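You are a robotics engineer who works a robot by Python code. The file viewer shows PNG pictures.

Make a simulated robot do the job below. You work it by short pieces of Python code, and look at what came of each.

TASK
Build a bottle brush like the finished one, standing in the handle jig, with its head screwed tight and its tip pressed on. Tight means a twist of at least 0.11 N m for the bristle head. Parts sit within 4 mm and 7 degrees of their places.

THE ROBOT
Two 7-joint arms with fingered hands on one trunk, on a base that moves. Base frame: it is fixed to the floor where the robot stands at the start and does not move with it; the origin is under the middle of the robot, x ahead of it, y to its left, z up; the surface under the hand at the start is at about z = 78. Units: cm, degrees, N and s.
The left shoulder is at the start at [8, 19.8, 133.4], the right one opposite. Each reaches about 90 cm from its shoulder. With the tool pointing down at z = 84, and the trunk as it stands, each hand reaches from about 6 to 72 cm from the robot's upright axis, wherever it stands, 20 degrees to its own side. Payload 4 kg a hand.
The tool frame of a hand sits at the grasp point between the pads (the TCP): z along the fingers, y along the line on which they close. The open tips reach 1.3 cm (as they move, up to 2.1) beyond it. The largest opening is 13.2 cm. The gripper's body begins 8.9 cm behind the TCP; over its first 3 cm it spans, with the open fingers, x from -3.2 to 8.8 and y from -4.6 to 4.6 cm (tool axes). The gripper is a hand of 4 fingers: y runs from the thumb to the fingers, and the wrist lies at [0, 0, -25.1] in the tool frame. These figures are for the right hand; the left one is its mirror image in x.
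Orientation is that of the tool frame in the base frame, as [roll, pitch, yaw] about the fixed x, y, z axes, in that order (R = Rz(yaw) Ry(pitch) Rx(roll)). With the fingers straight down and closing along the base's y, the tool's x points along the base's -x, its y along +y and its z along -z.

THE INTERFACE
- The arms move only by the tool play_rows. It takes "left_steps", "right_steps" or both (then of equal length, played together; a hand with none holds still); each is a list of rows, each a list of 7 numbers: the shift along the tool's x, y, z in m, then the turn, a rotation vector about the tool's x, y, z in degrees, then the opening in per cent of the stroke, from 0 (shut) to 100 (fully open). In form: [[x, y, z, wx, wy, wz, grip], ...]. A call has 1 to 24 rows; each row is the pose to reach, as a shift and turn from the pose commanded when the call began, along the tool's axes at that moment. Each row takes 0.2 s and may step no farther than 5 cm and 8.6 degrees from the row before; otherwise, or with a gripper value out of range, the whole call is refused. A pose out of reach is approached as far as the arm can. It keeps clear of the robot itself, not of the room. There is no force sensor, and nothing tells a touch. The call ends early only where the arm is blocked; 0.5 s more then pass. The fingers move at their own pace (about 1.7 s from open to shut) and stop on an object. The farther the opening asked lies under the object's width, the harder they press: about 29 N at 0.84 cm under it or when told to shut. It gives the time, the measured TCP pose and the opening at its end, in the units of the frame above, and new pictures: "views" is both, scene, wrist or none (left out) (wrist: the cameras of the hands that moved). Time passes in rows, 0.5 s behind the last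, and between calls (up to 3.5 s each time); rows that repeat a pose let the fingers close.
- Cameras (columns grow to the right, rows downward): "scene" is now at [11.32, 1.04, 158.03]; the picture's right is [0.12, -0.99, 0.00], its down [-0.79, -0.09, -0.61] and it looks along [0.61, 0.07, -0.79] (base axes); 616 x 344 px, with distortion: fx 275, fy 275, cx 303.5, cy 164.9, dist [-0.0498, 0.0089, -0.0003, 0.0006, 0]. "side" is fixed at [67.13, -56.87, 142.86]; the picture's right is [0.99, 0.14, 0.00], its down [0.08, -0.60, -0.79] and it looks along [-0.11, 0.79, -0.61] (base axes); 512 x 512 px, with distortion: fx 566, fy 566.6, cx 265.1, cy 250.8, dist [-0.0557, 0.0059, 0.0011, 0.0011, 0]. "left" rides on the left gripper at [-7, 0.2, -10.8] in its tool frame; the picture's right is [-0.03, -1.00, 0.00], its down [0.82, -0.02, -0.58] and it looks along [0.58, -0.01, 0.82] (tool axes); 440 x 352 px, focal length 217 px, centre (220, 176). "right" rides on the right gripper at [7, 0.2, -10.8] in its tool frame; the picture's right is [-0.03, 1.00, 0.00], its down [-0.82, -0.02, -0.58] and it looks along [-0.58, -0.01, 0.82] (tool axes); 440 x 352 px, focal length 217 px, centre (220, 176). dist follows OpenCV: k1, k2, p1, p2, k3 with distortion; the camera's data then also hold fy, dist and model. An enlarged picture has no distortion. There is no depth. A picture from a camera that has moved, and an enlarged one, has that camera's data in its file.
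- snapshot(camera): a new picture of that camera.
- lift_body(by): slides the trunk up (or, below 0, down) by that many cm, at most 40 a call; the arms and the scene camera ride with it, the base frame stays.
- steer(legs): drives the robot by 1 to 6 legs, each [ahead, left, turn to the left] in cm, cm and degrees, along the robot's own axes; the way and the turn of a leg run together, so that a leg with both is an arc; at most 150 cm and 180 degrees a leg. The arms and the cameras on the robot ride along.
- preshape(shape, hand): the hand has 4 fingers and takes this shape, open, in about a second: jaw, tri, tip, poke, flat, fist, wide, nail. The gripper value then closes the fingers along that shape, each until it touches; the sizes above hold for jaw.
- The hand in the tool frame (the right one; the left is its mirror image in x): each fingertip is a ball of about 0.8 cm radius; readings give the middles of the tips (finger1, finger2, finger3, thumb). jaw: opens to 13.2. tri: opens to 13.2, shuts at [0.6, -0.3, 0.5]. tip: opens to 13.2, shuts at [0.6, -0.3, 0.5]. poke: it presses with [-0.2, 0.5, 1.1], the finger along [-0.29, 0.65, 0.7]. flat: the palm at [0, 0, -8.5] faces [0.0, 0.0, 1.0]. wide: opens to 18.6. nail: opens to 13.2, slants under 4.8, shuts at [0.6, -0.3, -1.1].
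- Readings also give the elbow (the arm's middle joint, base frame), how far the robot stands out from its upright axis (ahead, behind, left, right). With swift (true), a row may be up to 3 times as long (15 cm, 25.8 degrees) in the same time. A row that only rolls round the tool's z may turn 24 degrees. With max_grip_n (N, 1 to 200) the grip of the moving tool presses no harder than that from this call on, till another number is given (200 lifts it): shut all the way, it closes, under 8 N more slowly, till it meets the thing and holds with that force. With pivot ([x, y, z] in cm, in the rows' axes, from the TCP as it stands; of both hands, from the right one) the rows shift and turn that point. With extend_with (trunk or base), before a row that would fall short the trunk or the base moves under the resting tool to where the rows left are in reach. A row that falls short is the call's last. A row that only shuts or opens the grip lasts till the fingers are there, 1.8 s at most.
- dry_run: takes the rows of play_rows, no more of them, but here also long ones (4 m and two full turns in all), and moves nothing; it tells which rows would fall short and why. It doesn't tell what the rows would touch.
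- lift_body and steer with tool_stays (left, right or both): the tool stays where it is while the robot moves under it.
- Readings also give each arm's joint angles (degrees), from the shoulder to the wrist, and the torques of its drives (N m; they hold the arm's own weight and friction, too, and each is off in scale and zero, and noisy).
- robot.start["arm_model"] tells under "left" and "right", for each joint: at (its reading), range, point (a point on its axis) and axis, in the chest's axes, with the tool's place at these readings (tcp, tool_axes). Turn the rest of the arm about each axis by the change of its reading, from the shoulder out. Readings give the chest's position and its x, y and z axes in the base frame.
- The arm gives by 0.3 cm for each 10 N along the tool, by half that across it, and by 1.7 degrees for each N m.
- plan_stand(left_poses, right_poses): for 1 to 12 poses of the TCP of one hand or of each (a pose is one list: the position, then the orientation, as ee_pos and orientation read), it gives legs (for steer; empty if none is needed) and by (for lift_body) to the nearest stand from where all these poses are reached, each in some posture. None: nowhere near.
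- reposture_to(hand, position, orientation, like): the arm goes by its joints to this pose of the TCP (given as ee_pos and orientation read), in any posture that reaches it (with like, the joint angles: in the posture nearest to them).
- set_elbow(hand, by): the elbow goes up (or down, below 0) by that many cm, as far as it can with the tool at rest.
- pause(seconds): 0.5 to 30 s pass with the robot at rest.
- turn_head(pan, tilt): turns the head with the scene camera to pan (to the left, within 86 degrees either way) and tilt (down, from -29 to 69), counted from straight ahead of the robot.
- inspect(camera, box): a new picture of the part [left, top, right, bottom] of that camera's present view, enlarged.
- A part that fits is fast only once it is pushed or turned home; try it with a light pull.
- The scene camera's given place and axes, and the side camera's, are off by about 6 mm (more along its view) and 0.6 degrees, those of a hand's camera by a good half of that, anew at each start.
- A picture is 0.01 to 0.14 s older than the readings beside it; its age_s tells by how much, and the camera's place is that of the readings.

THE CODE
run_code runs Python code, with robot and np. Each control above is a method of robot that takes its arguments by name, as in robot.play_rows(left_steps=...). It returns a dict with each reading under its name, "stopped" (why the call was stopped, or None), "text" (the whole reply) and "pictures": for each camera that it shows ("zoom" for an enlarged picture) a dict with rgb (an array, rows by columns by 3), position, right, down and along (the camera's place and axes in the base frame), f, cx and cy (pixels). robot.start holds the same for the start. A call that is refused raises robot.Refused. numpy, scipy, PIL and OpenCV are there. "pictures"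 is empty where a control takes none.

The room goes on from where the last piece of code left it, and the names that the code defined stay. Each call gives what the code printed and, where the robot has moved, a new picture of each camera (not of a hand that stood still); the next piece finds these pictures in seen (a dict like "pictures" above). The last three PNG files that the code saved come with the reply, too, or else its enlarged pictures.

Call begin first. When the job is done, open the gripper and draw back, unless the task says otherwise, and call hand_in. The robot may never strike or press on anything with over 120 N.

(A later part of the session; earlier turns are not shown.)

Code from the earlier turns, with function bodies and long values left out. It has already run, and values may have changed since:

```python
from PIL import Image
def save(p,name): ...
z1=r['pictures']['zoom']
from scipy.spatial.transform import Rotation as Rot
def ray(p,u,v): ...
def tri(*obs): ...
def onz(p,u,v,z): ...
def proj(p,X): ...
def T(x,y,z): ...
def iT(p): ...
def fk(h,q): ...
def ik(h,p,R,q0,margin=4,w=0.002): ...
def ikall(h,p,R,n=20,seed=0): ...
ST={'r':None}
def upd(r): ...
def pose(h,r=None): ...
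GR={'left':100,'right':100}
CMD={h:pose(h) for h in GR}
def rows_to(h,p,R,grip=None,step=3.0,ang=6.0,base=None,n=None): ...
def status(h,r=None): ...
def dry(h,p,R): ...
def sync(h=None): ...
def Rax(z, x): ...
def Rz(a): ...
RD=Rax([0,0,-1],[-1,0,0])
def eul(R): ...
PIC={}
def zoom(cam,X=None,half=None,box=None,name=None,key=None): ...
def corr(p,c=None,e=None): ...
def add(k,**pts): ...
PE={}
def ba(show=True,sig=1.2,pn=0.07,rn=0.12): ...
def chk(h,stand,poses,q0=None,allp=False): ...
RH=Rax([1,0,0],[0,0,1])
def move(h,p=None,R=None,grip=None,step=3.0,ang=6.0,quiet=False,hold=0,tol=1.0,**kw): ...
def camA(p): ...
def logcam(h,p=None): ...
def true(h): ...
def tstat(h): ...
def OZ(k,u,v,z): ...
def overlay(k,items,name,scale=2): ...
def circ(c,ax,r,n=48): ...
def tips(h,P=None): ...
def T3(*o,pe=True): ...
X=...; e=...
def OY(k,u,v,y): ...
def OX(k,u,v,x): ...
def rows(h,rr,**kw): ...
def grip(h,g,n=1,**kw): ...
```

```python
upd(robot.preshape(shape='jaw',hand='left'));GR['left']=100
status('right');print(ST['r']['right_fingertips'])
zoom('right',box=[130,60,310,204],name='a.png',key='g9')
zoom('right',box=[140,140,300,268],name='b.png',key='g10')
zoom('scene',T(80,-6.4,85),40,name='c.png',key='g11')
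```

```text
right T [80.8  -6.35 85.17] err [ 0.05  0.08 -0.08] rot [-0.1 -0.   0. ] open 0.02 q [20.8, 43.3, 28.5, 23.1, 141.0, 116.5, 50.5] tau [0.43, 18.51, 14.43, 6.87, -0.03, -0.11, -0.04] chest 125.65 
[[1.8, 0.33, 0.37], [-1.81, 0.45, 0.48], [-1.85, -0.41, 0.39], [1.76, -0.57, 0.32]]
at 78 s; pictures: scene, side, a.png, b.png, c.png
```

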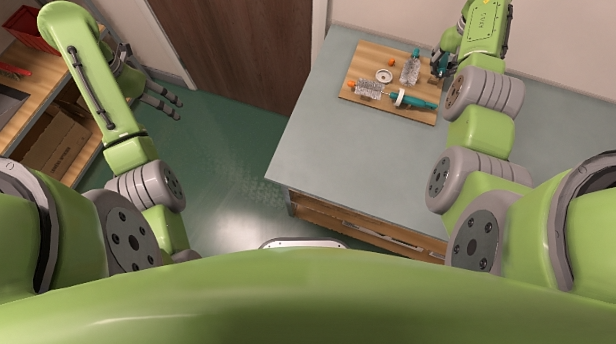

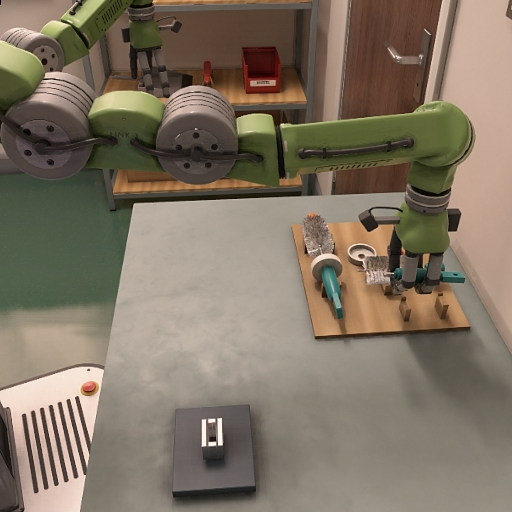

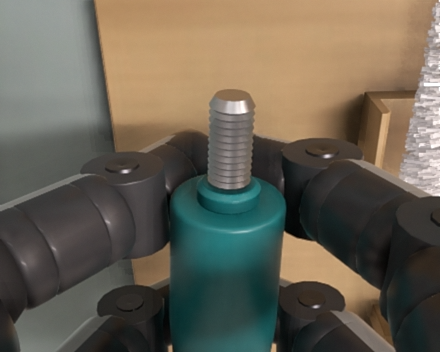

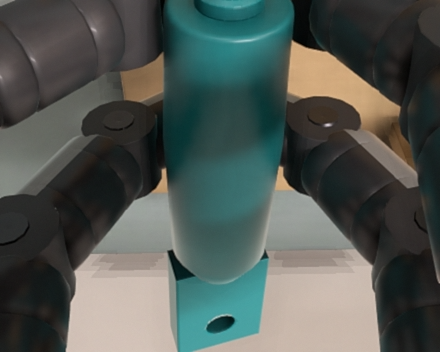

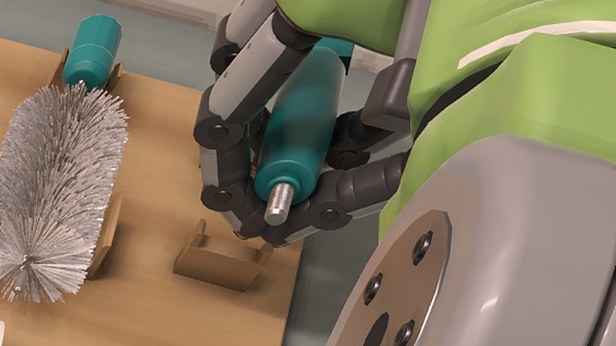

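```python
def rot_about(h,c,axis,deg):
    p,R=CMD[h];Q=Rot.from_rotvec(np.array(axis,float)/np.linalg.norm(axis)*deg,degrees=True).as_matrix()
    return np.array(c)+Q@(p-np.array(c)),Q@R
p,R=rot_about('right',T(80.75,-6.35,86.5),T(1,0,0),15)
move('right',p+T(0,0,-2),R,step=0.4,ang=1.5)
zoom('right',box=[150,85,290,197],name='a.png',key='k1')
zoom('right',box=[165,190,275,278],name='b.png',key='k2')
zoom('side',T(83,-6.4,83),52,name='c.png',key='k3')
```

```text
["right joints allow a turn about the tool's z of: [120.0, -220.0]"]
right T [80.73 -6.   83.13] err [-0.02  0.1  -0.14] rot [-0.2  0.  -0.1] open 0.02 q [26.6, 46.7, 20.7, 23.3, 158.0, 112.6, 47.0] tau [0.14, 18.26, 14.4, 6.58, 0.24, 0.13, -0.07] chest 125.65
at 81 s; pictures: scene, right, side, a.png, b.png, c.png
```

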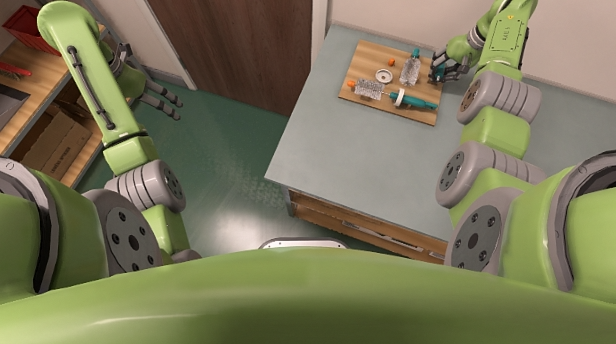

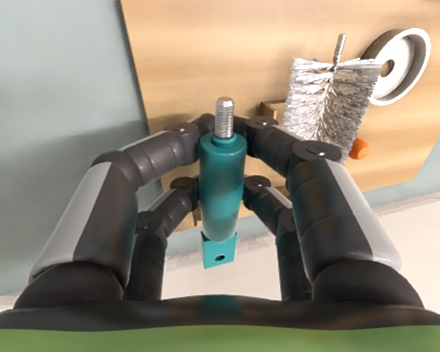

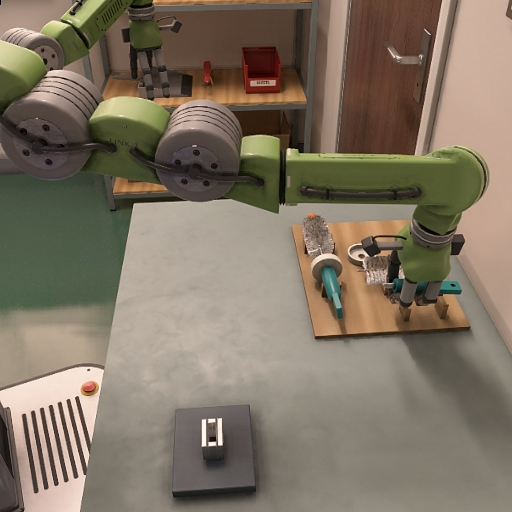

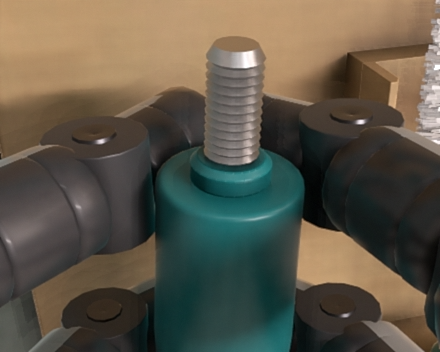

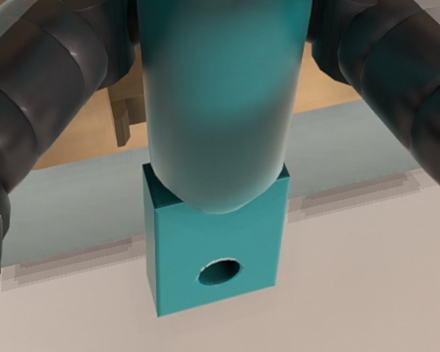

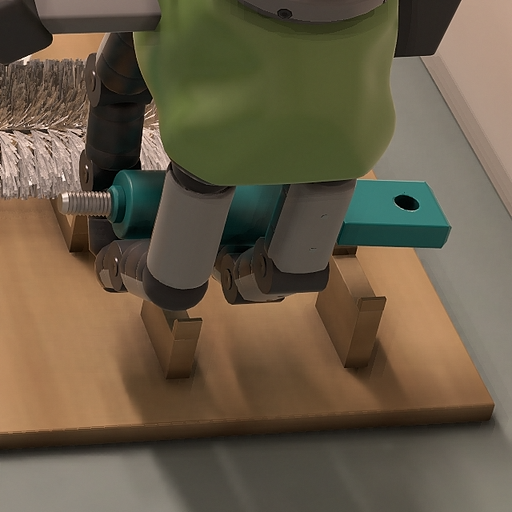

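```python
for n,o in dict(stud=[('k1',235,45),('k3',64,203)],ffm=[('k2',158,317),('k3',450,226)],ffp=[('k2',275,286),('k3',429,182)],hole=[('k2',219,271),('k3',406,203)]).items():
    X,e=T3(*o);print(n,iT(X),e)
print([iT(t) for t in tips('right')])
```

```text
stud [76.81 -6.18 84.9 ] [0.03 0.03]
ffm [88.89 -7.82 84.54] [0.02 0.02]
ffp [89.07 -5.54 84.41] [0.03 0.03]
hole [87.88 -6.66 84.58] [0.04 0.04]
[array([78.95, -5.69, 83.  ]), array([82.56, -5.54, 82.92]), array([82.6 , -6.4 , 82.79]), array([78.99, -6.57, 82.82])]
at 81 s; pictures: none, as the robot has not moved
```

```python
c=T(81,-6.36,84.6)
p,R=CMD['right'];Q=Rot.from_rotvec(T(0,-3.5,2.4),degrees=True).as_matrix()
p=c+Q@(p-c)+T(0.05,-0.1,0);R=Q@R
move('right',p,R,step=0.4,ang=1.5,quiet=True)
move('right',p+T(0,0,-2.0),R,step=0.4)
zoom('side',T(83,-6.4,82),52,name='a.png',key='k4')
move('right',p+T(0,0,-2.85),R,step=0.3)
zoom('right',box=[165,190,275,278],name='b.png',key='k5')
zoom('side',T(83,-6.4,82),52,name='c.png',key='k6')
```

```text
["right joints allow a turn about the tool's z of: [130.0, -220.0]"]
["right joints allow a turn about the tool's z of: [120.0, -220.0]"]
right T [80.87 -6.22 81.13] err [ 0.   -0.01 -0.13] rot [-0.24  0.29 -0.02] open 0.02 q [26.9, 42.9, 21.0, 26.2, 160.3, 108.5, 45.6] tau [0.19, 17.72, 14.29, 6.5, 0.21, 0.14, 0.05] chest 125.65 
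["right joints allow a turn about the tool's z of: [120.0, -220.0]"]
right T [80.91 -6.21 80.44] err [0.03 0.   0.03] rot [-0.03 -0.   -0.  ] open 0.02 q [27.0, 43.3, 19.6, 26.2, 161.4, 106.7, 46.0] tau [0.6, 17.52, 13.81, 6.36, 0.04, -0.09, -0.05] chest 125.65
at 84 s; pictures: scene, right, side, a.png, b.png, c.png
```

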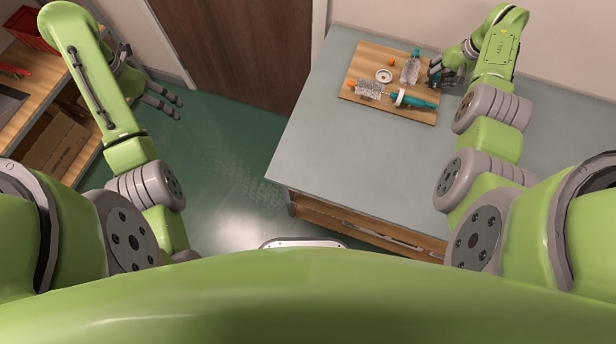

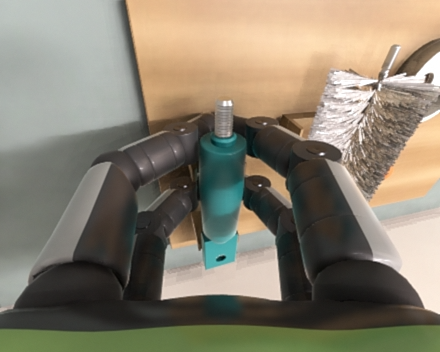

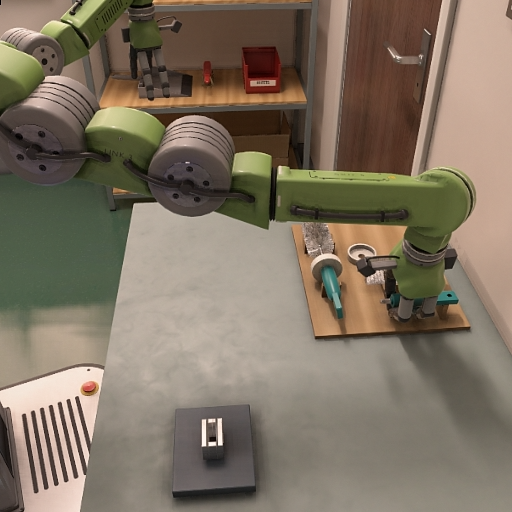

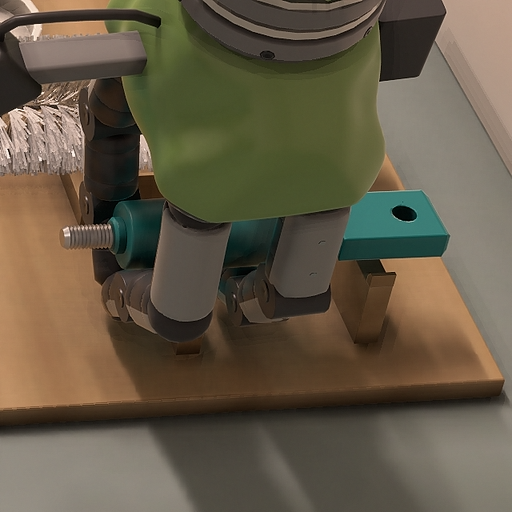

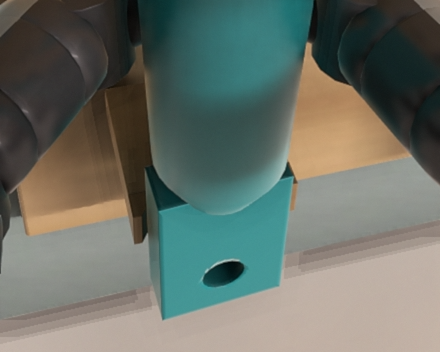

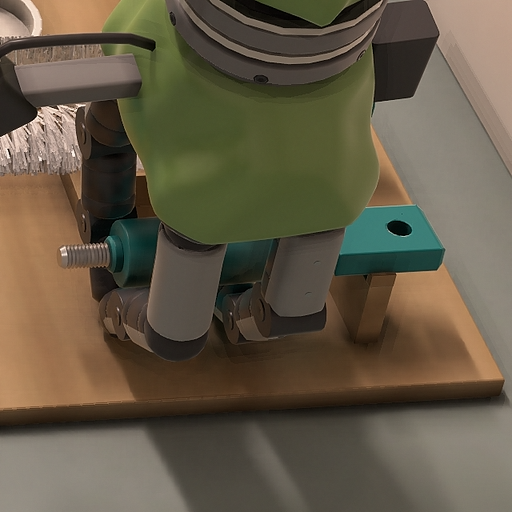

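```python
_move=move
import io,contextlib
def move(*a,**k):
    b=io.StringIO()
    try:
        with contextlib.redirect_stdout(b): r=_move(*a,**k)
    finally:
        for l in b.getvalue().split('\n'):
            if l and not (l.startswith('["') and 'joints allow' in l and l.count('"')==2): print(l)
    return r
r=rows('right',[[0,0,0,0,0,0,g] for g in (3,5,7,9,11,13)]);GR['right']=13
print(r['right_fingertips'])
c=T(81,-6.46,81.6);p,R=CMD['right'];Q=RD@R.T
p2=c+Q@(p-c)
rr=rows_to('right',p2,RD,n=10)
for i,w in enumerate(rr): w[6]=13+(32-13)*(i+1)/10
rows('right',rr);CMD['right']=(p2,RD);GR['right']=32;status('right')
move('right',T(81.0,-6.46,84.5),RD,step=0.6)
zoom('right',T(82,-6.4,81.6),90,name='a.png',key='k7')
zoom('side',T(83,-6.4,82),52,name='b.png',key='k8')
```

```text
[[1.78, 1.73, 0.44], [-1.82, 1.64, 0.51], [-1.81, -1.59, 0.47], [1.85, -1.59, 0.47]]
right T [80.7  -6.53 80.29] err [-0.11 -0.01 -0.1 ] rot [0.1 0.3 0.2] open 4.22 q [20.9, 47.6, 17.5, 22.7, 146.3, 106.7, 55.1] tau [-0.93, 16.94, 12.31, 5.05, 0.38, 0.11, -0.02] chest 125.58 
right T [80.96 -6.38 84.39] err [-0.04  0.08 -0.11] rot [-0.   0.2  0.1] open 4.27 q [20.7, 44.9, 25.3, 23.5, 141.9, 114.9, 51.2] tau [0.09, 18.66, 13.23, 6.33, -0.1, -0.02, 0.0] chest 125.58
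at 90 s; pictures: scene, right, side, a.png, b.png
```

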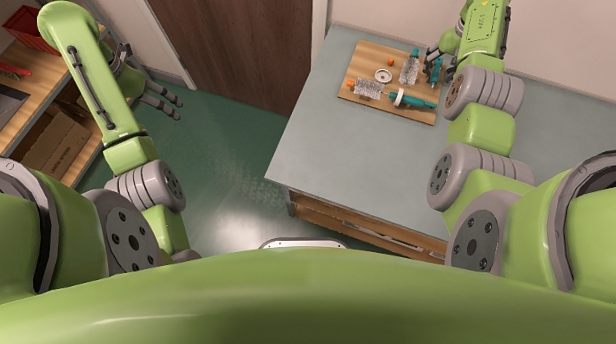

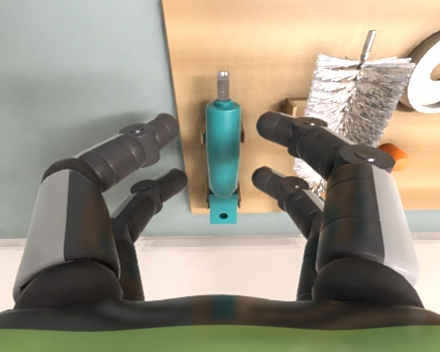

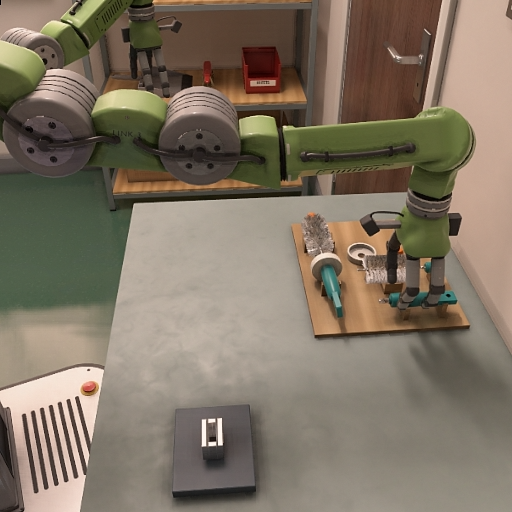

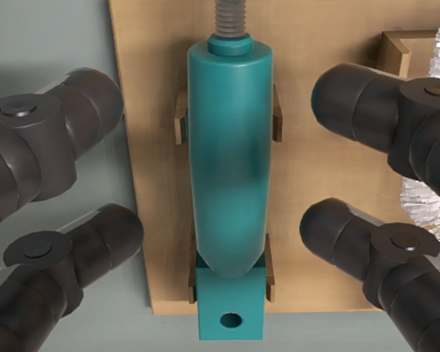

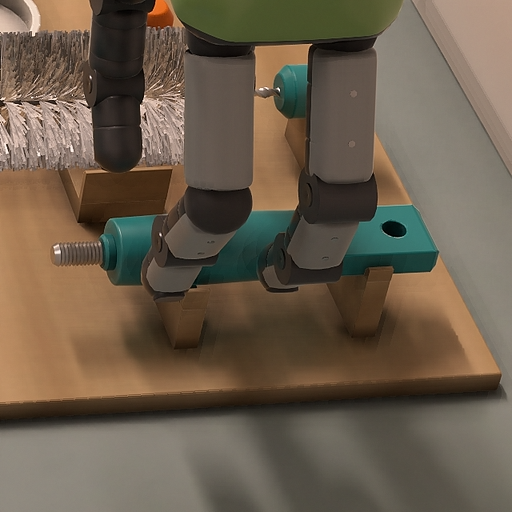

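```python
for n,o in dict(ffm=[('k7',199,340),('k8',439,251)],ffp=[('k7',263,339),('k8',414,206)],hole=[('k7',231,320),('k8',394,229)]).items():
    X,e=T3(*o);print(n,iT(X),e)
print('stud',OZ('k8',54,254,81.6),OZ('k7',230,15,81.6),'shoulder',OZ('k7',188,55,81.6),OZ('k7',272,55,81.6))
print('corner now',OZ('k8',500,373,78.55),'before',OZ('k4',503,380,78.55))
zz=zoom('side',box=[285,190,475,350],name='a.png',key='z1b')
Image.fromarray(np.abs(zz['rgb'].astype(int)-z1['rgb'].astype(int)).clip(0,255).astype(np.uint8)).save('b.png')
```

```text
ffm [88.93 -7.37 82.01] [0.03 0.03]
ffp [88.96 -5.07 81.95] [0.07 0.07]
hole [87.87 -6.21 82.04] [0.07 0.07]
stud [76.64 -6.09 81.6 ] [77.83 -6.07 81.6 ] shoulder [78.79 -7.16 81.6 ] [78.84 -5.   81.6 ]
corner now [90.88 -9.63 78.55] before [90.86 -9.95 78.55]
at 90 s; pictures: a.png, b.png
```

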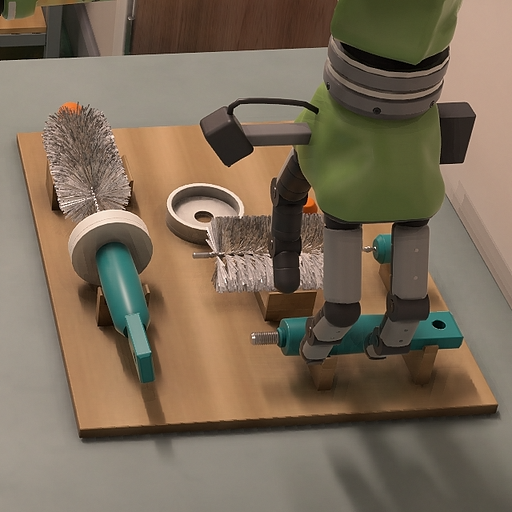

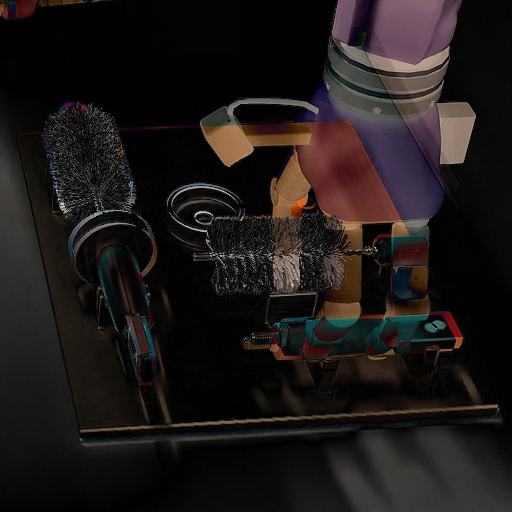

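```python
Rg=Rz(-0.7)@RD
move('right',T(81.0,-6.2,82.35),Rg,step=0.6);tstat('right')
zoom('right',box=[130,60,310,204],name='a.png',key='m0')
for g in (24,20): r=grip('right',g,2,max_grip_n=6);print(g,r['right_opening'],r['right_fingertips'])
r=grip('right',13,3,max_grip_n=6);print(r['right_opening'],r['right_fingertips'])
r=upd(robot.pause(seconds=1));print(r['right_opening'],r['right_fingertips'])
zoom('right',box=[130,60,310,204],name='b.png',key='m1')
zoom('side',T(83,-6.4,82),52,name='c.png',key='m2')
```

```text
right T [81.02 -6.13 82.26] err [ 0.02  0.07 -0.09] rot [ 0.1 -0.  -0.1] open 4.27 q [20.6, 46.0, 21.0, 24.0, 144.2, 110.8, 54.5] tau [0.68, 18.77, 14.0, 6.05, -0.13, 0.12, -0.08] chest 125.6 
right cam-derived T [81.11 -6.01 82.29] vs cmd [ 0.11  0.19 -0.06] [ 0.06 -0.05 -0.15]
24 3.13 [[1.81, 2.32, 0.48], [-1.77, 2.18, 0.54], [-1.76, -2.14, 0.51], [1.91, -2.24, 0.5]]
20 2.59 [[1.83, 2.1, 0.6], [-1.77, 2.18, 0.54], [-1.74, -2.03, 0.52], [1.85, -2.15, 0.48]]
1.96 [[1.78, 1.65, 0.48], [-1.82, 1.79, 0.52], [-1.78, -1.69, 0.52], [1.95, -1.73, 0.5]]
1.96 [[1.78, 1.65, 0.48], [-1.82, 1.79, 0.52], [-1.78, -1.69, 0.52], [1.95, -1.73, 0.5]]
at 96 s; pictures: scene, right, side, a.png, b.png, c.png
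```

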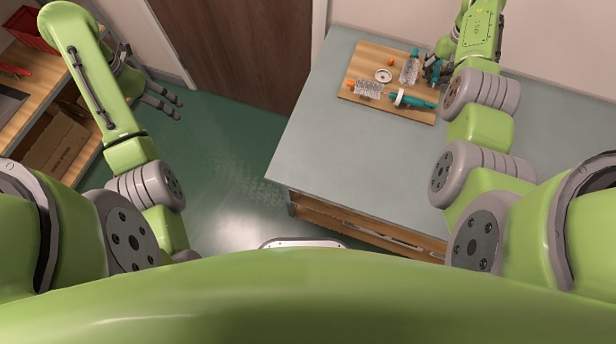

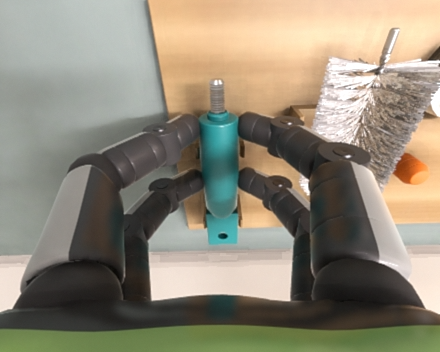

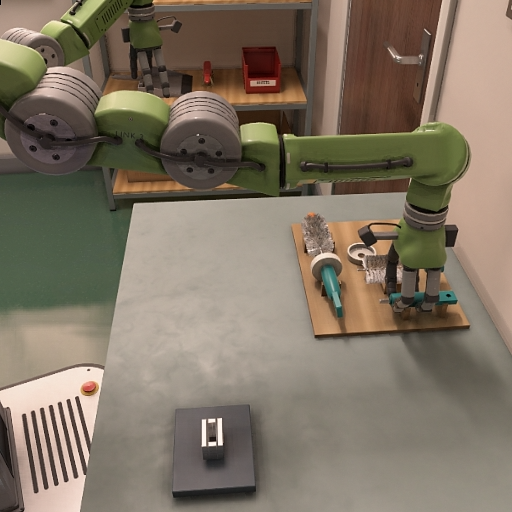

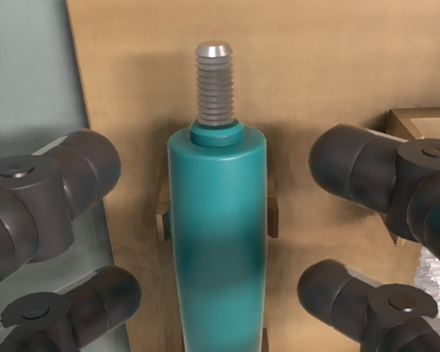

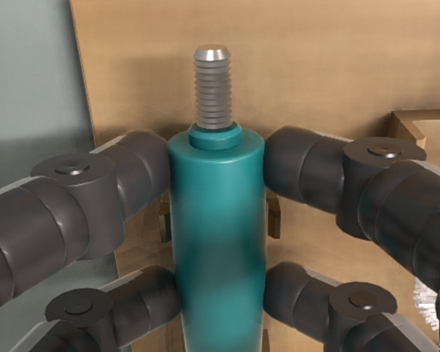

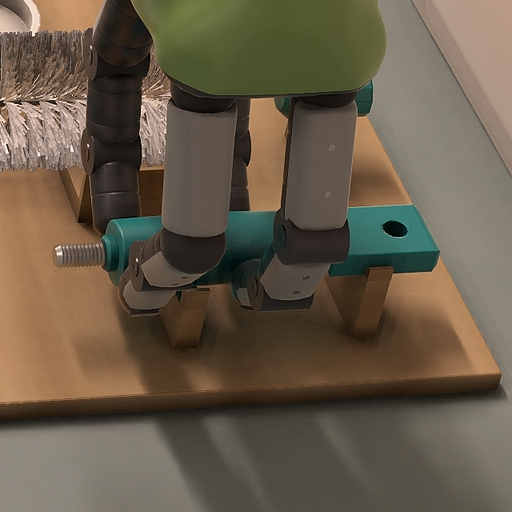

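```python
def montage(ps,name):
    Image.fromarray(np.hstack([p['rgb'] for p in ps])).save(name)
move('right',CMD['right'][0]+T(0,0,0.35),step=0.12);print(ST['r']['right_fingertips'])
a=zoom('right',box=[130,60,310,204]);b=zoom('side',box=PIC['m2']['box'])
r=upd(robot.pause(seconds=5));status('right');print(r['right_fingertips'])
a2=zoom('right',box=[130,60,310,204]);b2=zoom('side',box=PIC['m2']['box'])
montage([a,a2],'a.png');montage([b,b2],'b.png')
```

```text
right T [81.09 -6.15 82.73] err [0.09 0.05 0.03] rot [0.  0.2 0.1] open 1.96 q [20.6, 46.2, 21.4, 23.8, 143.8, 111.5, 54.0] tau [0.02, 18.76, 13.8, 6.42, -0.09, -0.01, 0.07] chest 125.6 
[[1.78, 1.65, 0.48], [-1.82, 1.79, 0.52], [-1.78, -1.69, 0.52], [1.95, -1.73, 0.5]]
right T [81.07 -6.14 82.71] err [0.07 0.06 0.01] rot [0.  0.2 0.1] open 1.96 q [20.6, 46.1, 21.4, 23.8, 143.8, 111.5, 54.0] tau [-0.08, 18.21, 14.1, 6.54, -0.09, 0.0, 0.0] chest 125.6 
[[1.78, 1.65, 0.48], [-1.82, 1.79, 0.52], [-1.78, -1.69, 0.52], [1.95, -1.73, 0.5]]
at 102 s; pictures: scene, right, side, a.png, b.png
```

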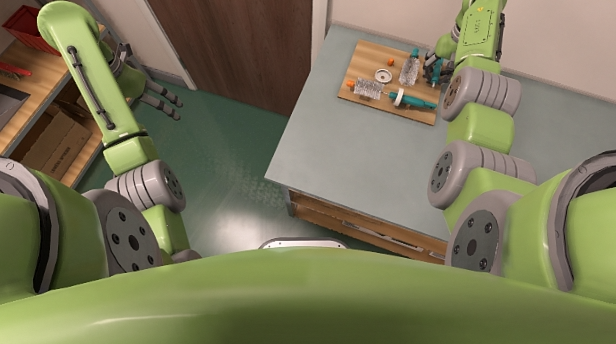

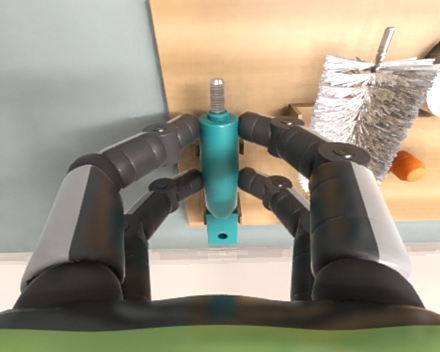

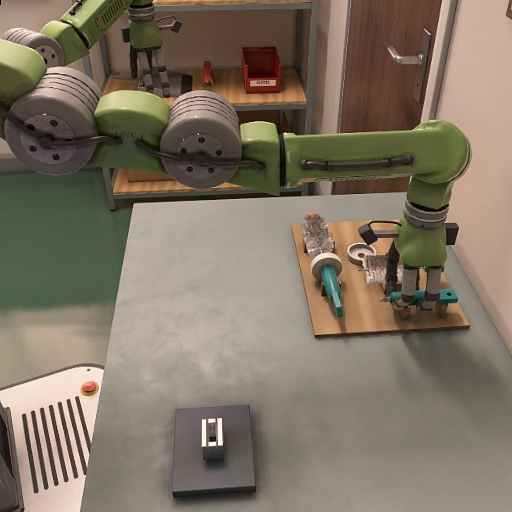

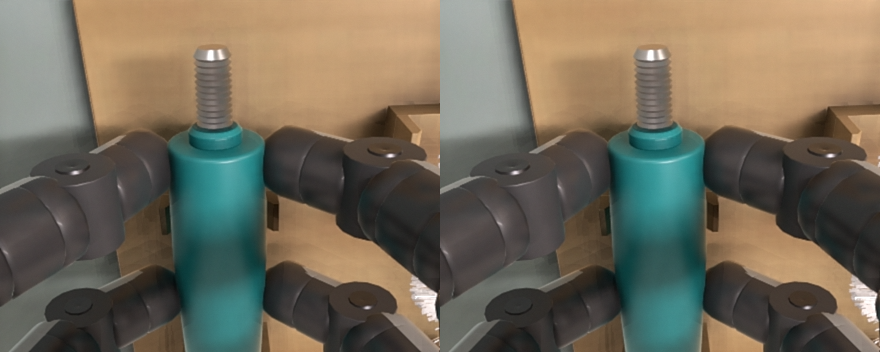

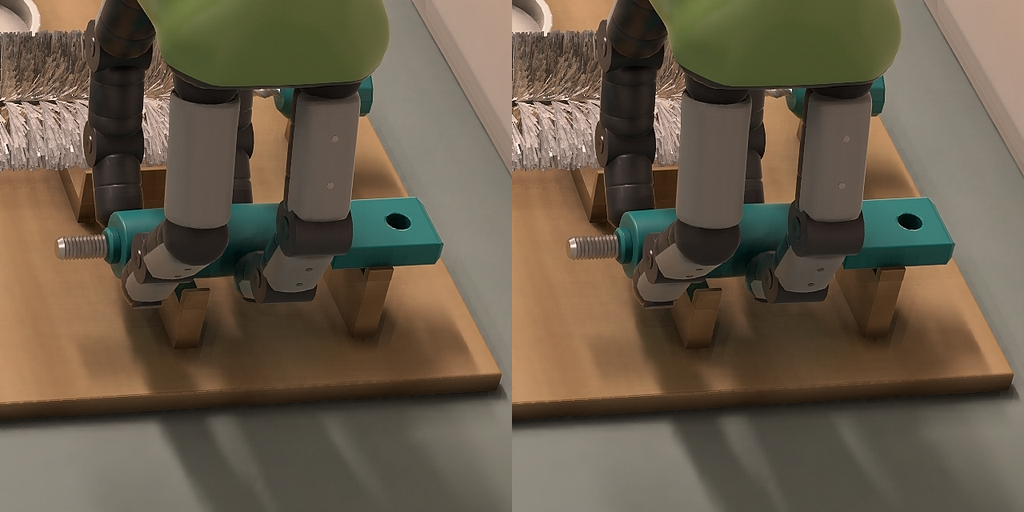

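```python
move('right',CMD['right'][0]+T(0,0,3),step=0.5,quiet=True)
move('right',T(78,-9,94),RD,step=1.5);print(ST['r']['right_fingertips']);tstat('right')
zoom('right',box=[130,60,310,204],name='a.png',key='n1')
zoom('right',box=[175,185,265,257],name='b.png',key='n2')
zoom('side',T(79.5,-9,93.5),60,name='c.png',key='n3')
```

```text
right T [77.91 -9.02 94.05] err [-0.09 -0.02  0.05] rot [ 0.1 -0.  -0.2] open 1.95 q [23.5, 33.6, 50.7, 23.1, 128.4, 137.0, 35.2] tau [0.28, 16.63, 14.03, 6.39, -0.16, -0.09, 0.01] chest 125.6 
[[1.78, 1.65, 0.48], [-1.88, 1.74, 0.51], [-1.78, -1.69, 0.52], [1.95, -1.73, 0.5]]
right cam-derived T [77.98 -8.9  93.9 ] vs cmd [-0.02  0.1  -0.1 ] [ 0.08  0.01 -0.26]
at 105 s; pictures: scene, right, side, a.png, b.png, c.png
```

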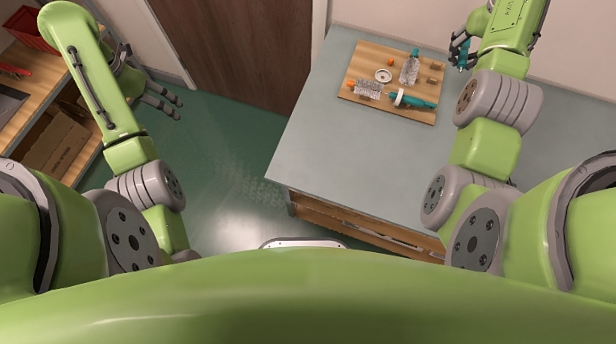

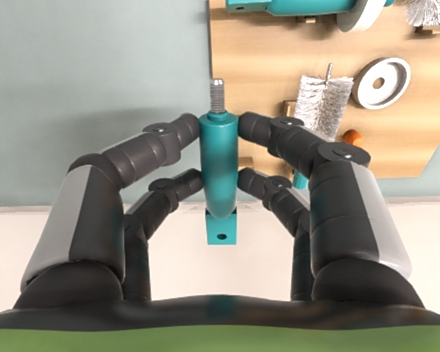

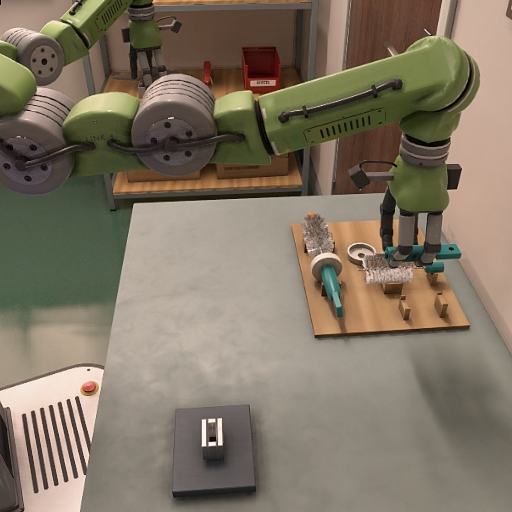

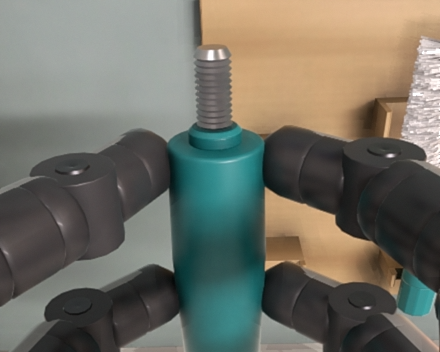

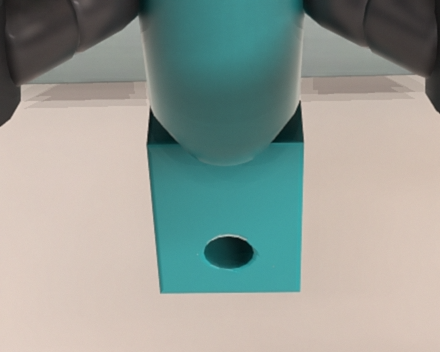

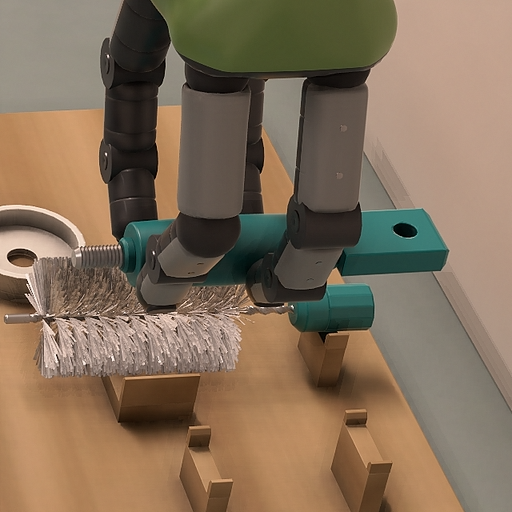

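```python
for n,o in dict(stud=[('n1',212,48),('n3',76,257)],ffm=[('n2',161,293),('n3',448,250)],ffp=[('n2',300,292),('n3',423,209)],hole=[('n2',229,252),('n3',405,230)]).items():
    X,e=T3(*o);print(n,CMD['right'][1].T@(X-CMD['right'][0]),e)
def drive(x,y,hd,turn_first=False,**kw):
    rx,ry,rh=ST['r']['robot x, y, heading'];tg=T(x,y,0)[:2]-[rx,ry];H=hd+12.9
    def leg(h): v=Rz(-h)@np.r_[tg,0];return [float(v[0]),float(v[1]),0]
    turn=[0,0,float(H-rh)]
    legs=[turn,leg(H)] if turn_first else [leg(rh),turn]
    legs=[l for l in legs if np.abs(l).max()>0.3]
    r=upd(robot.steer(legs=legs,**kw));b=r['robot x, y, heading'];print('robot at',iT([b[0],b[1],0]),b[2]-12.9,r['stopped'],'chest',r['chest position'][2]);sync();return r
move('right',T(70,-9,99),RD,step=2)
drive(0,10,0);status('right')
def chestT():
    r=ST['r'];return np.array(r['chest position']),np.array(r['chest axes']).T
def ikw(h,p,R,q0):
    c,A=chestT();return ik(h,A.T@(p-c),A.T@R,np.array(q0,float))
def fkw(h,q):
    c,A=chestT();p,R,pts=fk(h,q);return c+A@p,A@R,pts@A.T+c
qa=np.array(ST['r']['right_joint angles'])
for z in (97,87):
    q,e=ikw('right',T(50.2,-28.3,z),RH,[47,-23,15,104,99,-56,23]);print(q,e)
qb,e=ikw('right',T(50.2,-28.3,99),RH,[47,-23,15,104,99,-56,23])
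for s in np.linspace(0,1,9):
    p,R,pts=fkw('right',qa+(qb-qa)*s);print(iT(p),'z',iT(R[:,2]),'x',iT(R[:,0]),'wrist',iT(pts[5]))
```

```text
stud [4.31 0.06 0.83] [0.05 0.05]
ffm [-7.96 -1.13  0.39] [0. 0.]
ffp [-7.94  1.15  0.37] [0.03 0.03]
hole [-6.9   0.01  0.35] [0.01 0.01]
right T [69.99 -8.81 99.14] err [-0.01  0.19  0.14] rot [ 0.1 -0.1 -0.2] open 1.95 q [23.9, 10.9, 85.2, 19.2, 114.9, 154.0, 21.3] tau [-0.13, 13.38, 13.31, 6.17, -0.16, -0.02, -0.04] chest 125.68 
robot at [-0.03  9.91  0.  ] 0.29999999999999893 None chest 125.61
right T [ 52.6  -29.43  98.97] err [0. 0. 0.] rot [0. 0. 0.] open 1.95 q [23.9, 11.0, 85.3, 18.9, 114.7, 154.2, 21.2] tau [0.35, 13.41, 13.86, 6.15, -0.11, -0.06, 0.06] chest 125.61 
[ 47.17 -25.82  19.84 109.51  92.86 -56.63  33.18] 0.00035155229400302254
[ 47.17 -19.79   9.42  96.62 108.16 -55.04   9.38] 0.000505766451703917
[ 52.57 -29.58  99.07] z [ 0.  0. -1.] x [-0.94  0.35  0.  ] wrist [ 52.56 -29.62 124.2 ]
[ 50.86 -42.19  96.97] z [-0.01 -0.42 -0.91] x [-0.98  0.2  -0.08] wrist [ 51.14 -31.67 119.79]
[ 49.57 -52.09  98.83] z [ 0.03 -0.75 -0.66] x [-1.    0.02 -0.06] wrist [ 48.9  -33.21 115.41]
[ 49.21 -57.68 103.07] z [ 0.13 -0.94 -0.32] x [-0.99 -0.16  0.06] wrist [ 45.91 -34.14 111.23]
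[ 49.95 -58.31 107.6 ] z [ 0.3  -0.95  0.01] x [-0.92 -0.29  0.27] wrist [ 42.31 -34.37 107.44]
[ 51.46 -54.33 110.37] z [ 0.53 -0.81  0.25] x [-0.78 -0.35  0.52] wrist [ 38.23 -33.87 104.2 ]
[ 52.83 -46.91 109.94] z [ 0.75 -0.57  0.33] x [-0.57 -0.31  0.76] wrist [ 33.88 -32.65 101.64]
[ 52.82 -37.68 105.91] z [ 0.93 -0.28  0.24] x [-0.3  -0.19  0.94] wrist [ 29.43 -30.76  99.88]
[ 50.2 -28.3  99. ] z [1. 0. 0.] x [-0.  0.  1.] wrist [ 25.07 -28.3   99.  ]
at 109 s; pictures: scene, right, left, side
```

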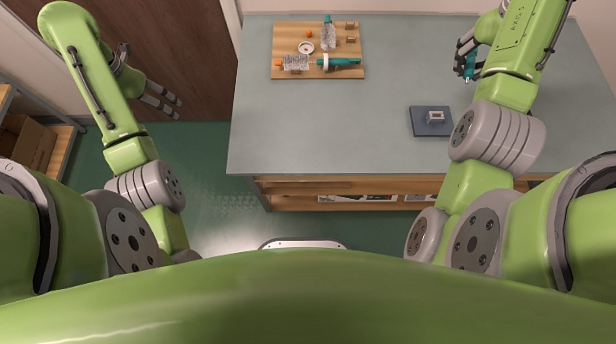

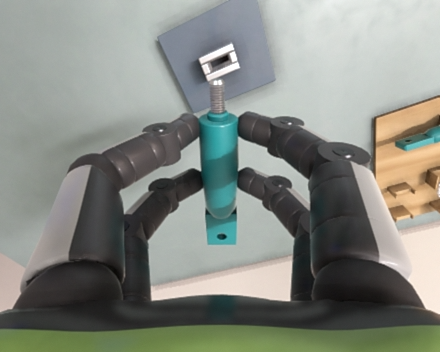

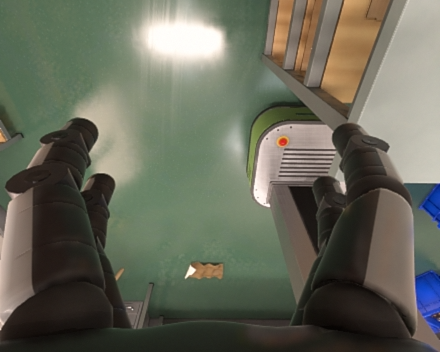

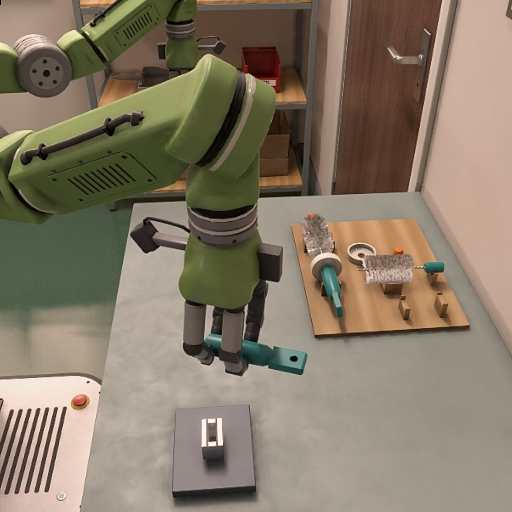

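```python
def repo(h,q):
    p,R,_=fkw(h,q)
    r=upd(robot.reposture_to(hand=h,position=[float(a) for a in p],orientation=eul(R),like=[float(a) for a in q]));CMD[h]=(p,R);status(h);print(' t',r['time']);return r
for s in (0.33,0.66,1.0):
    repo('right',qa+(qb-qa)*s)
    print(ST['r']['right_fingertips'])
```

```text
right T [ 49.21 -56.21 101.41] err [0.01 0.02 0.01] rot [0.36 0.09 0.21] open 1.95 q [31.9, -2.8, 69.1, 45.6, 107.3, 83.8, 26.9] tau [-0.15, 12.59, 14.09, 6.46, -0.75, -0.92, 0.07] chest 125.16 
 t 111.0
[[1.78, 1.65, 0.48], [-1.88, 1.74, 0.51], [-1.78, -1.69, 0.52], [1.95, -1.73, 0.5]]
Traceback (most recent call last):
  File "code36", line 6, in <module>
    repo('right',qa+(qb-qa)*s)
    ~~~~^^^^^^^^^^^^^^^^^^^^^^
  File "code36", line 4, in repo
    r=upd(robot.reposture_to(hand=h,position=[float(a) for a in p],orientation=eul(R),like=[float(a) for a in q]));CMD[h]=(p,R);status(h);print(' t',r['time']);return r
          ~~~~~~~~~~~~~~~~~~^^^^^^^^^^^^^^^^^^^^^^^^^^^^^^^^^^^^^^^^^^^^^^^^^^^^^^^^^^^^^^^^^^^^^^^^^^^^^^^^^^^^^
Refused: it found no way there; nothing moved
at 111 s; pictures: scene, right, side
```

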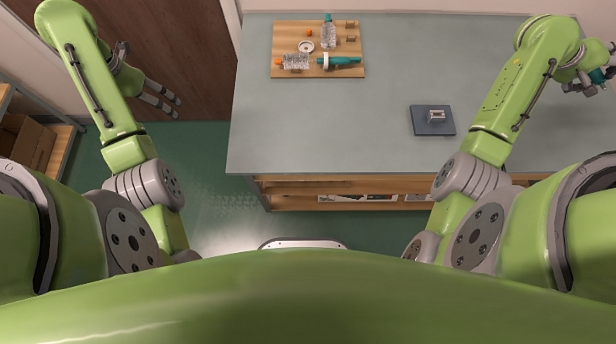

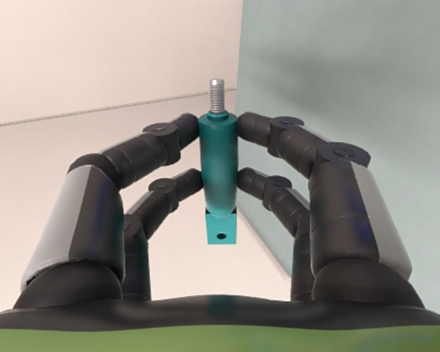

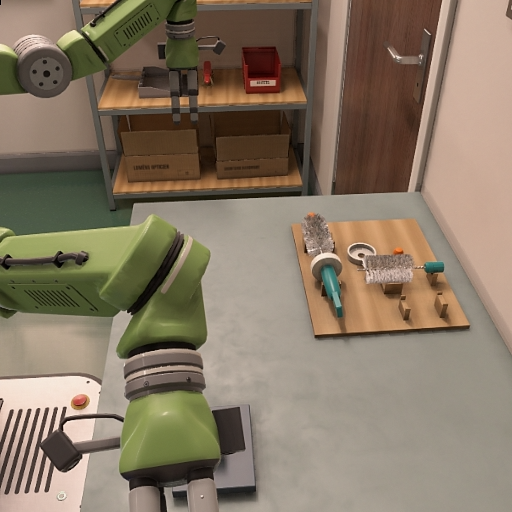

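```python
for s in (1.0,0.5,1.0):
    try:
        repo('right',qa+(qb-qa)*s)
        if s==1.0: break
    except robot.Refused as e: print(s,e)
print(ST['r']['right_fingertips'])
```

```text
1.0 it found no way there; nothing moved
right T [ 49.76 -58.18 107.19] err [-0.19  0.02  0.01] rot [ 0.19  0.01 -0.06] open 1.95 q [35.7, -11.6, 63.3, 58.8, 102.3, 48.0, 30.3] tau [0.06, 11.52, 14.02, 7.47, -0.76, -0.91, -0.05] chest 123.92 
 t 112.3
1.0 it found no way there; nothing moved
[[1.78, 1.65, 0.48], [-1.88, 1.74, 0.51], [-1.78, -1.69, 0.52], [1.95, -1.73, 0.5]]
at 112 s; pictures: scene, right, side
```

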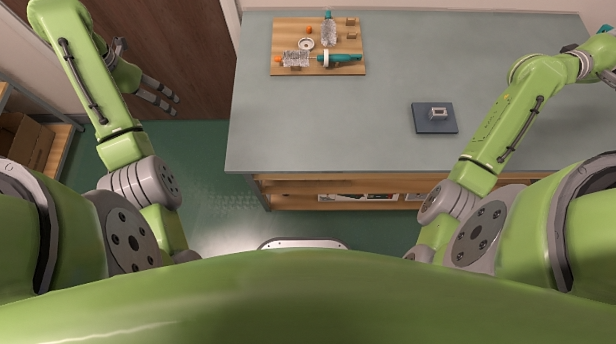

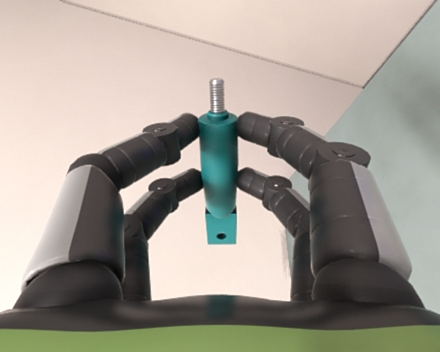

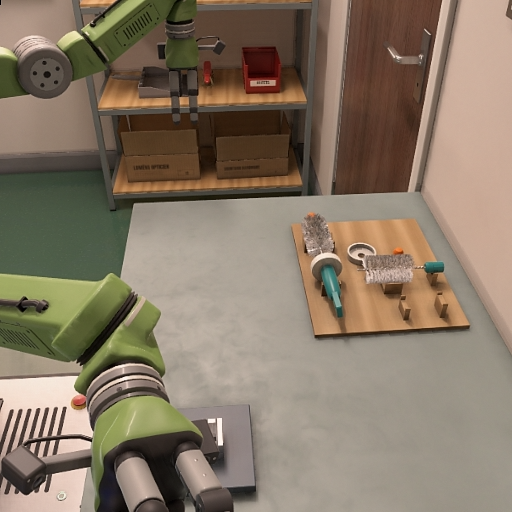

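```python
print(dry('right',T(50.2,-28.3,99),RH))
for st in [(-15,10,0,124),(-15,0,0,133),(-12,5,-15,130),(-15,-10,0,135),(-20,-10,0,135)]:
    print(st)
    for q0 in ([30,0,60,40,100,-50,20],[30,0,60,40,-50,50,140]):
        chk('right',st,[('  hi',(50.2,-28.3,94),RH),('  ins',(50.2,-28.3,87),RH)],q0=q0)
```

```text
every row is in reach
right fingertips at the last pose, as now bent (base frame): [[56.1, -17.9, 100.8], [56.1, -17.9, 97.2], [55.4, -14.6, 97.2], [55.4, -14.6, 100.9]]
(-15, 10, 0, 124)
  hi [ 30. -23.  59.  54.  98. -35.  10.] 0.0 elbow [ -1.39 -13.03  97.22]
  ins [ 30. -15.  45.  51. 114. -36.  -7.] 0.0 elbow [ -0.6  -13.48  95.07]
  hi [ 30. -29.  82.  29. -85.  36. 154.] 0.0 elbow [ -0.61 -13.48 102.06]
  ins [ 30. -20.  63.  31. -76.  39. 141.] 0.0 elbow [  0.39 -14.06  98.49]
(-15, 0, 0, 133)
  hi [ 15. -16.  33.  66. 122. -19. -24.] 0.0 elbow [ -3.65 -20.69 101.8 ]
  ins [ 15. -10.  30.  47. 153. -31. -50.] 0.0 elbow [ -0.87 -21.43 101.95]
  hi [ 15. -25.  56.  44. -52.  24. 128.] 0.0 elbow [ -2.56 -20.98 105.26]
  ins [ 15. -13.  41.  36. -40.  34. 109.] 0.0 elbow [  0.03 -21.67 103.53]
(-12, 5, -15, 130)
  hi [  4. -15.  42.  58. 111. -23. -10.] 0.0 elbow [ -3.28 -18.36 100.41]
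  ins [  4.  -6.  30.  49. 138. -30. -35.] 0.0 elbow [ -1.43 -19.01  99.45]
  hi [  4. -22.  64.  35. -64.  27. 138.] 0.0 elbow [ -2.21 -18.73 104.39]
  ins [  4. -10.  45.  34. -52.  33. 121.] 0.0 elbow [ -0.4  -19.36 101.67]
(-15, -10, 0, 135)
  hi [ -0.   3. -11.  93. 160.  -6. -67.] 1.28 elbow [ -4.95 -29.81 101.1 ]
  ins [  3.   7. -12.  78. 160. -19. -62.] 2.85 elbow [ -3.02 -29.99 101.28]
  hi [ -3. -28.  67.  28.   0.  27.  77.] 0.0 elbow [ -1.54 -29.56 109.3 ]
  ins [ -3. -13.  47.  23.  -5.  39.  76.] 0.0 elbow [  1.5  -29.42 106.68]
(-20, -10, 0, 135)
  hi [ -0.  12. -12.  83. 160.  -7. -67.] 1.41 elbow [ -4.88 -29.81 101.8 ]
  ins [  3.  15. -12.  68. 160. -19. -61.] 3.21 elbow [ -2.93 -30.21 102.27]
  hi [ -2. -14.  59.  22.  -1.  27.  78.] 0.0 elbow [ -1.51 -29.39 109.37]
  ins [-2.  3. 35. 18. -6. 40. 76.] 0.0 elbow [  1.91 -29.25 107.17]
at 112 s; pictures: scene, side
```

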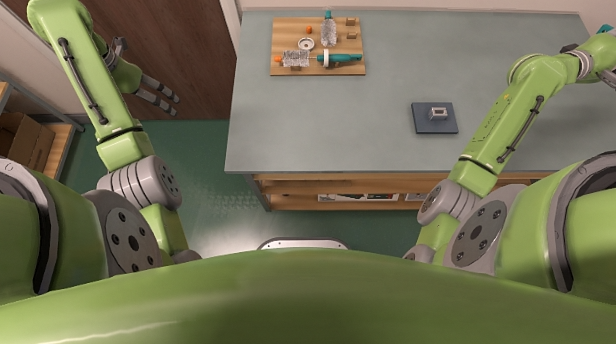

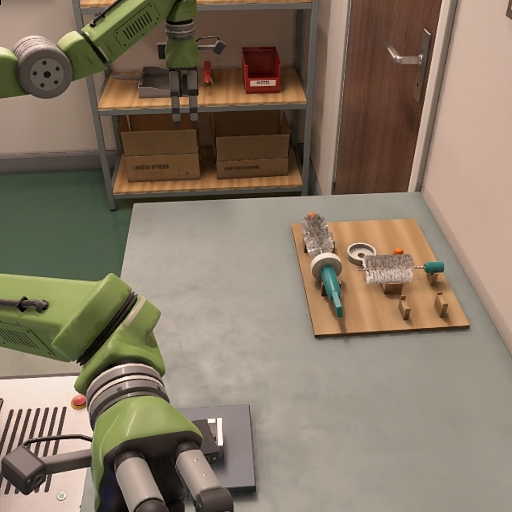

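```python
pl=robot.snapshot(camera='left')['pictures']['left'];save(pl,'a.png')
print([iT(onz(pl,u,v,z)) for u,v,z in [(256,268,0),(256,268,25),(285,268,25),(205,271,0)]])
drive(-13,10,0)
print(dry('right',T(50.2,-28.3,97),RH))
```

```text
[array([-111.37,   14.89,    0.  ]), array([-71.5 ,  23.13,  25.  ]), array([-71.  ,   5.04,  25.  ]), array([-116.89,   56.98,    0.  ])]
robot at [-13.4   10.03   0.  ] 0.1999999999999993 None chest 123.92
every row is in reach
right fingertips at the last pose, as now bent (base frame): [[56.1, -18.0, 98.9], [56.1, -18.1, 95.3], [55.3, -14.7, 95.3], [55.3, -14.7, 99.0]]
at 114 s; pictures: scene, right, left, side, a.png
```

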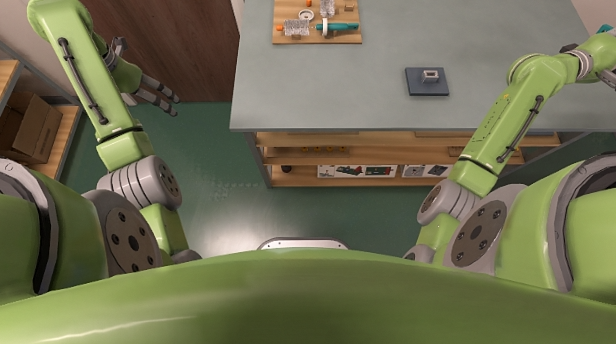

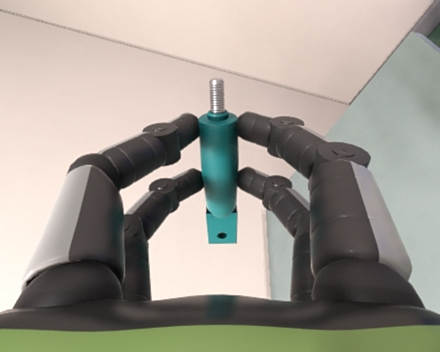

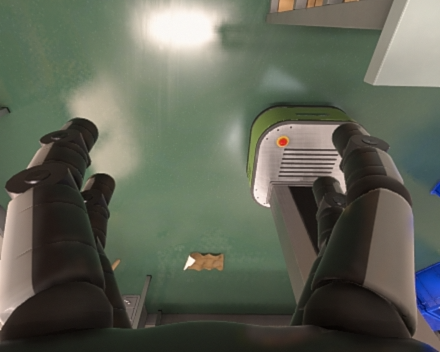

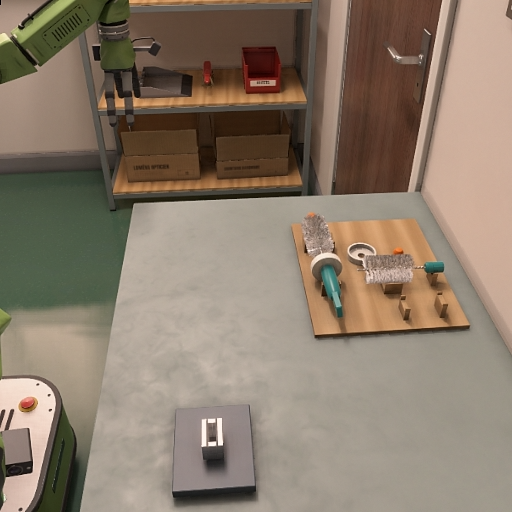

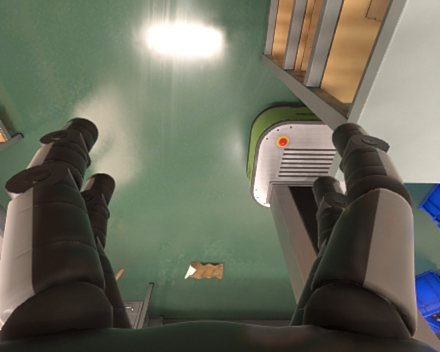

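```python
try:
    move('right',T(49.4,-28.3,97),RH,step=1.5,ang=3.5)
except RuntimeError as e: print(e)
print(ST['r']['right_fingertips'],ST['r']['right_elbow'])
```

```text
right T [ 49.31 -28.31  97.07] err [-0.09 -0.01  0.07] rot [-0.2  -0.01 -0.  ] open 1.94 q [32.7, -13.4, 29.5, 89.5, 77.9, -41.4, 37.8] tau [-0.51, 7.55, 11.66, 7.66, 0.48, 0.66, 0.06] chest 123.83 
[[1.78, 1.65, 0.48], [-1.76, 1.72, 0.49], [-1.78, -1.69, 0.52], [1.95, -1.73, 0.5]] [1.21, -12.33, 92.43]
at 121 s; pictures: scene, right, side
```

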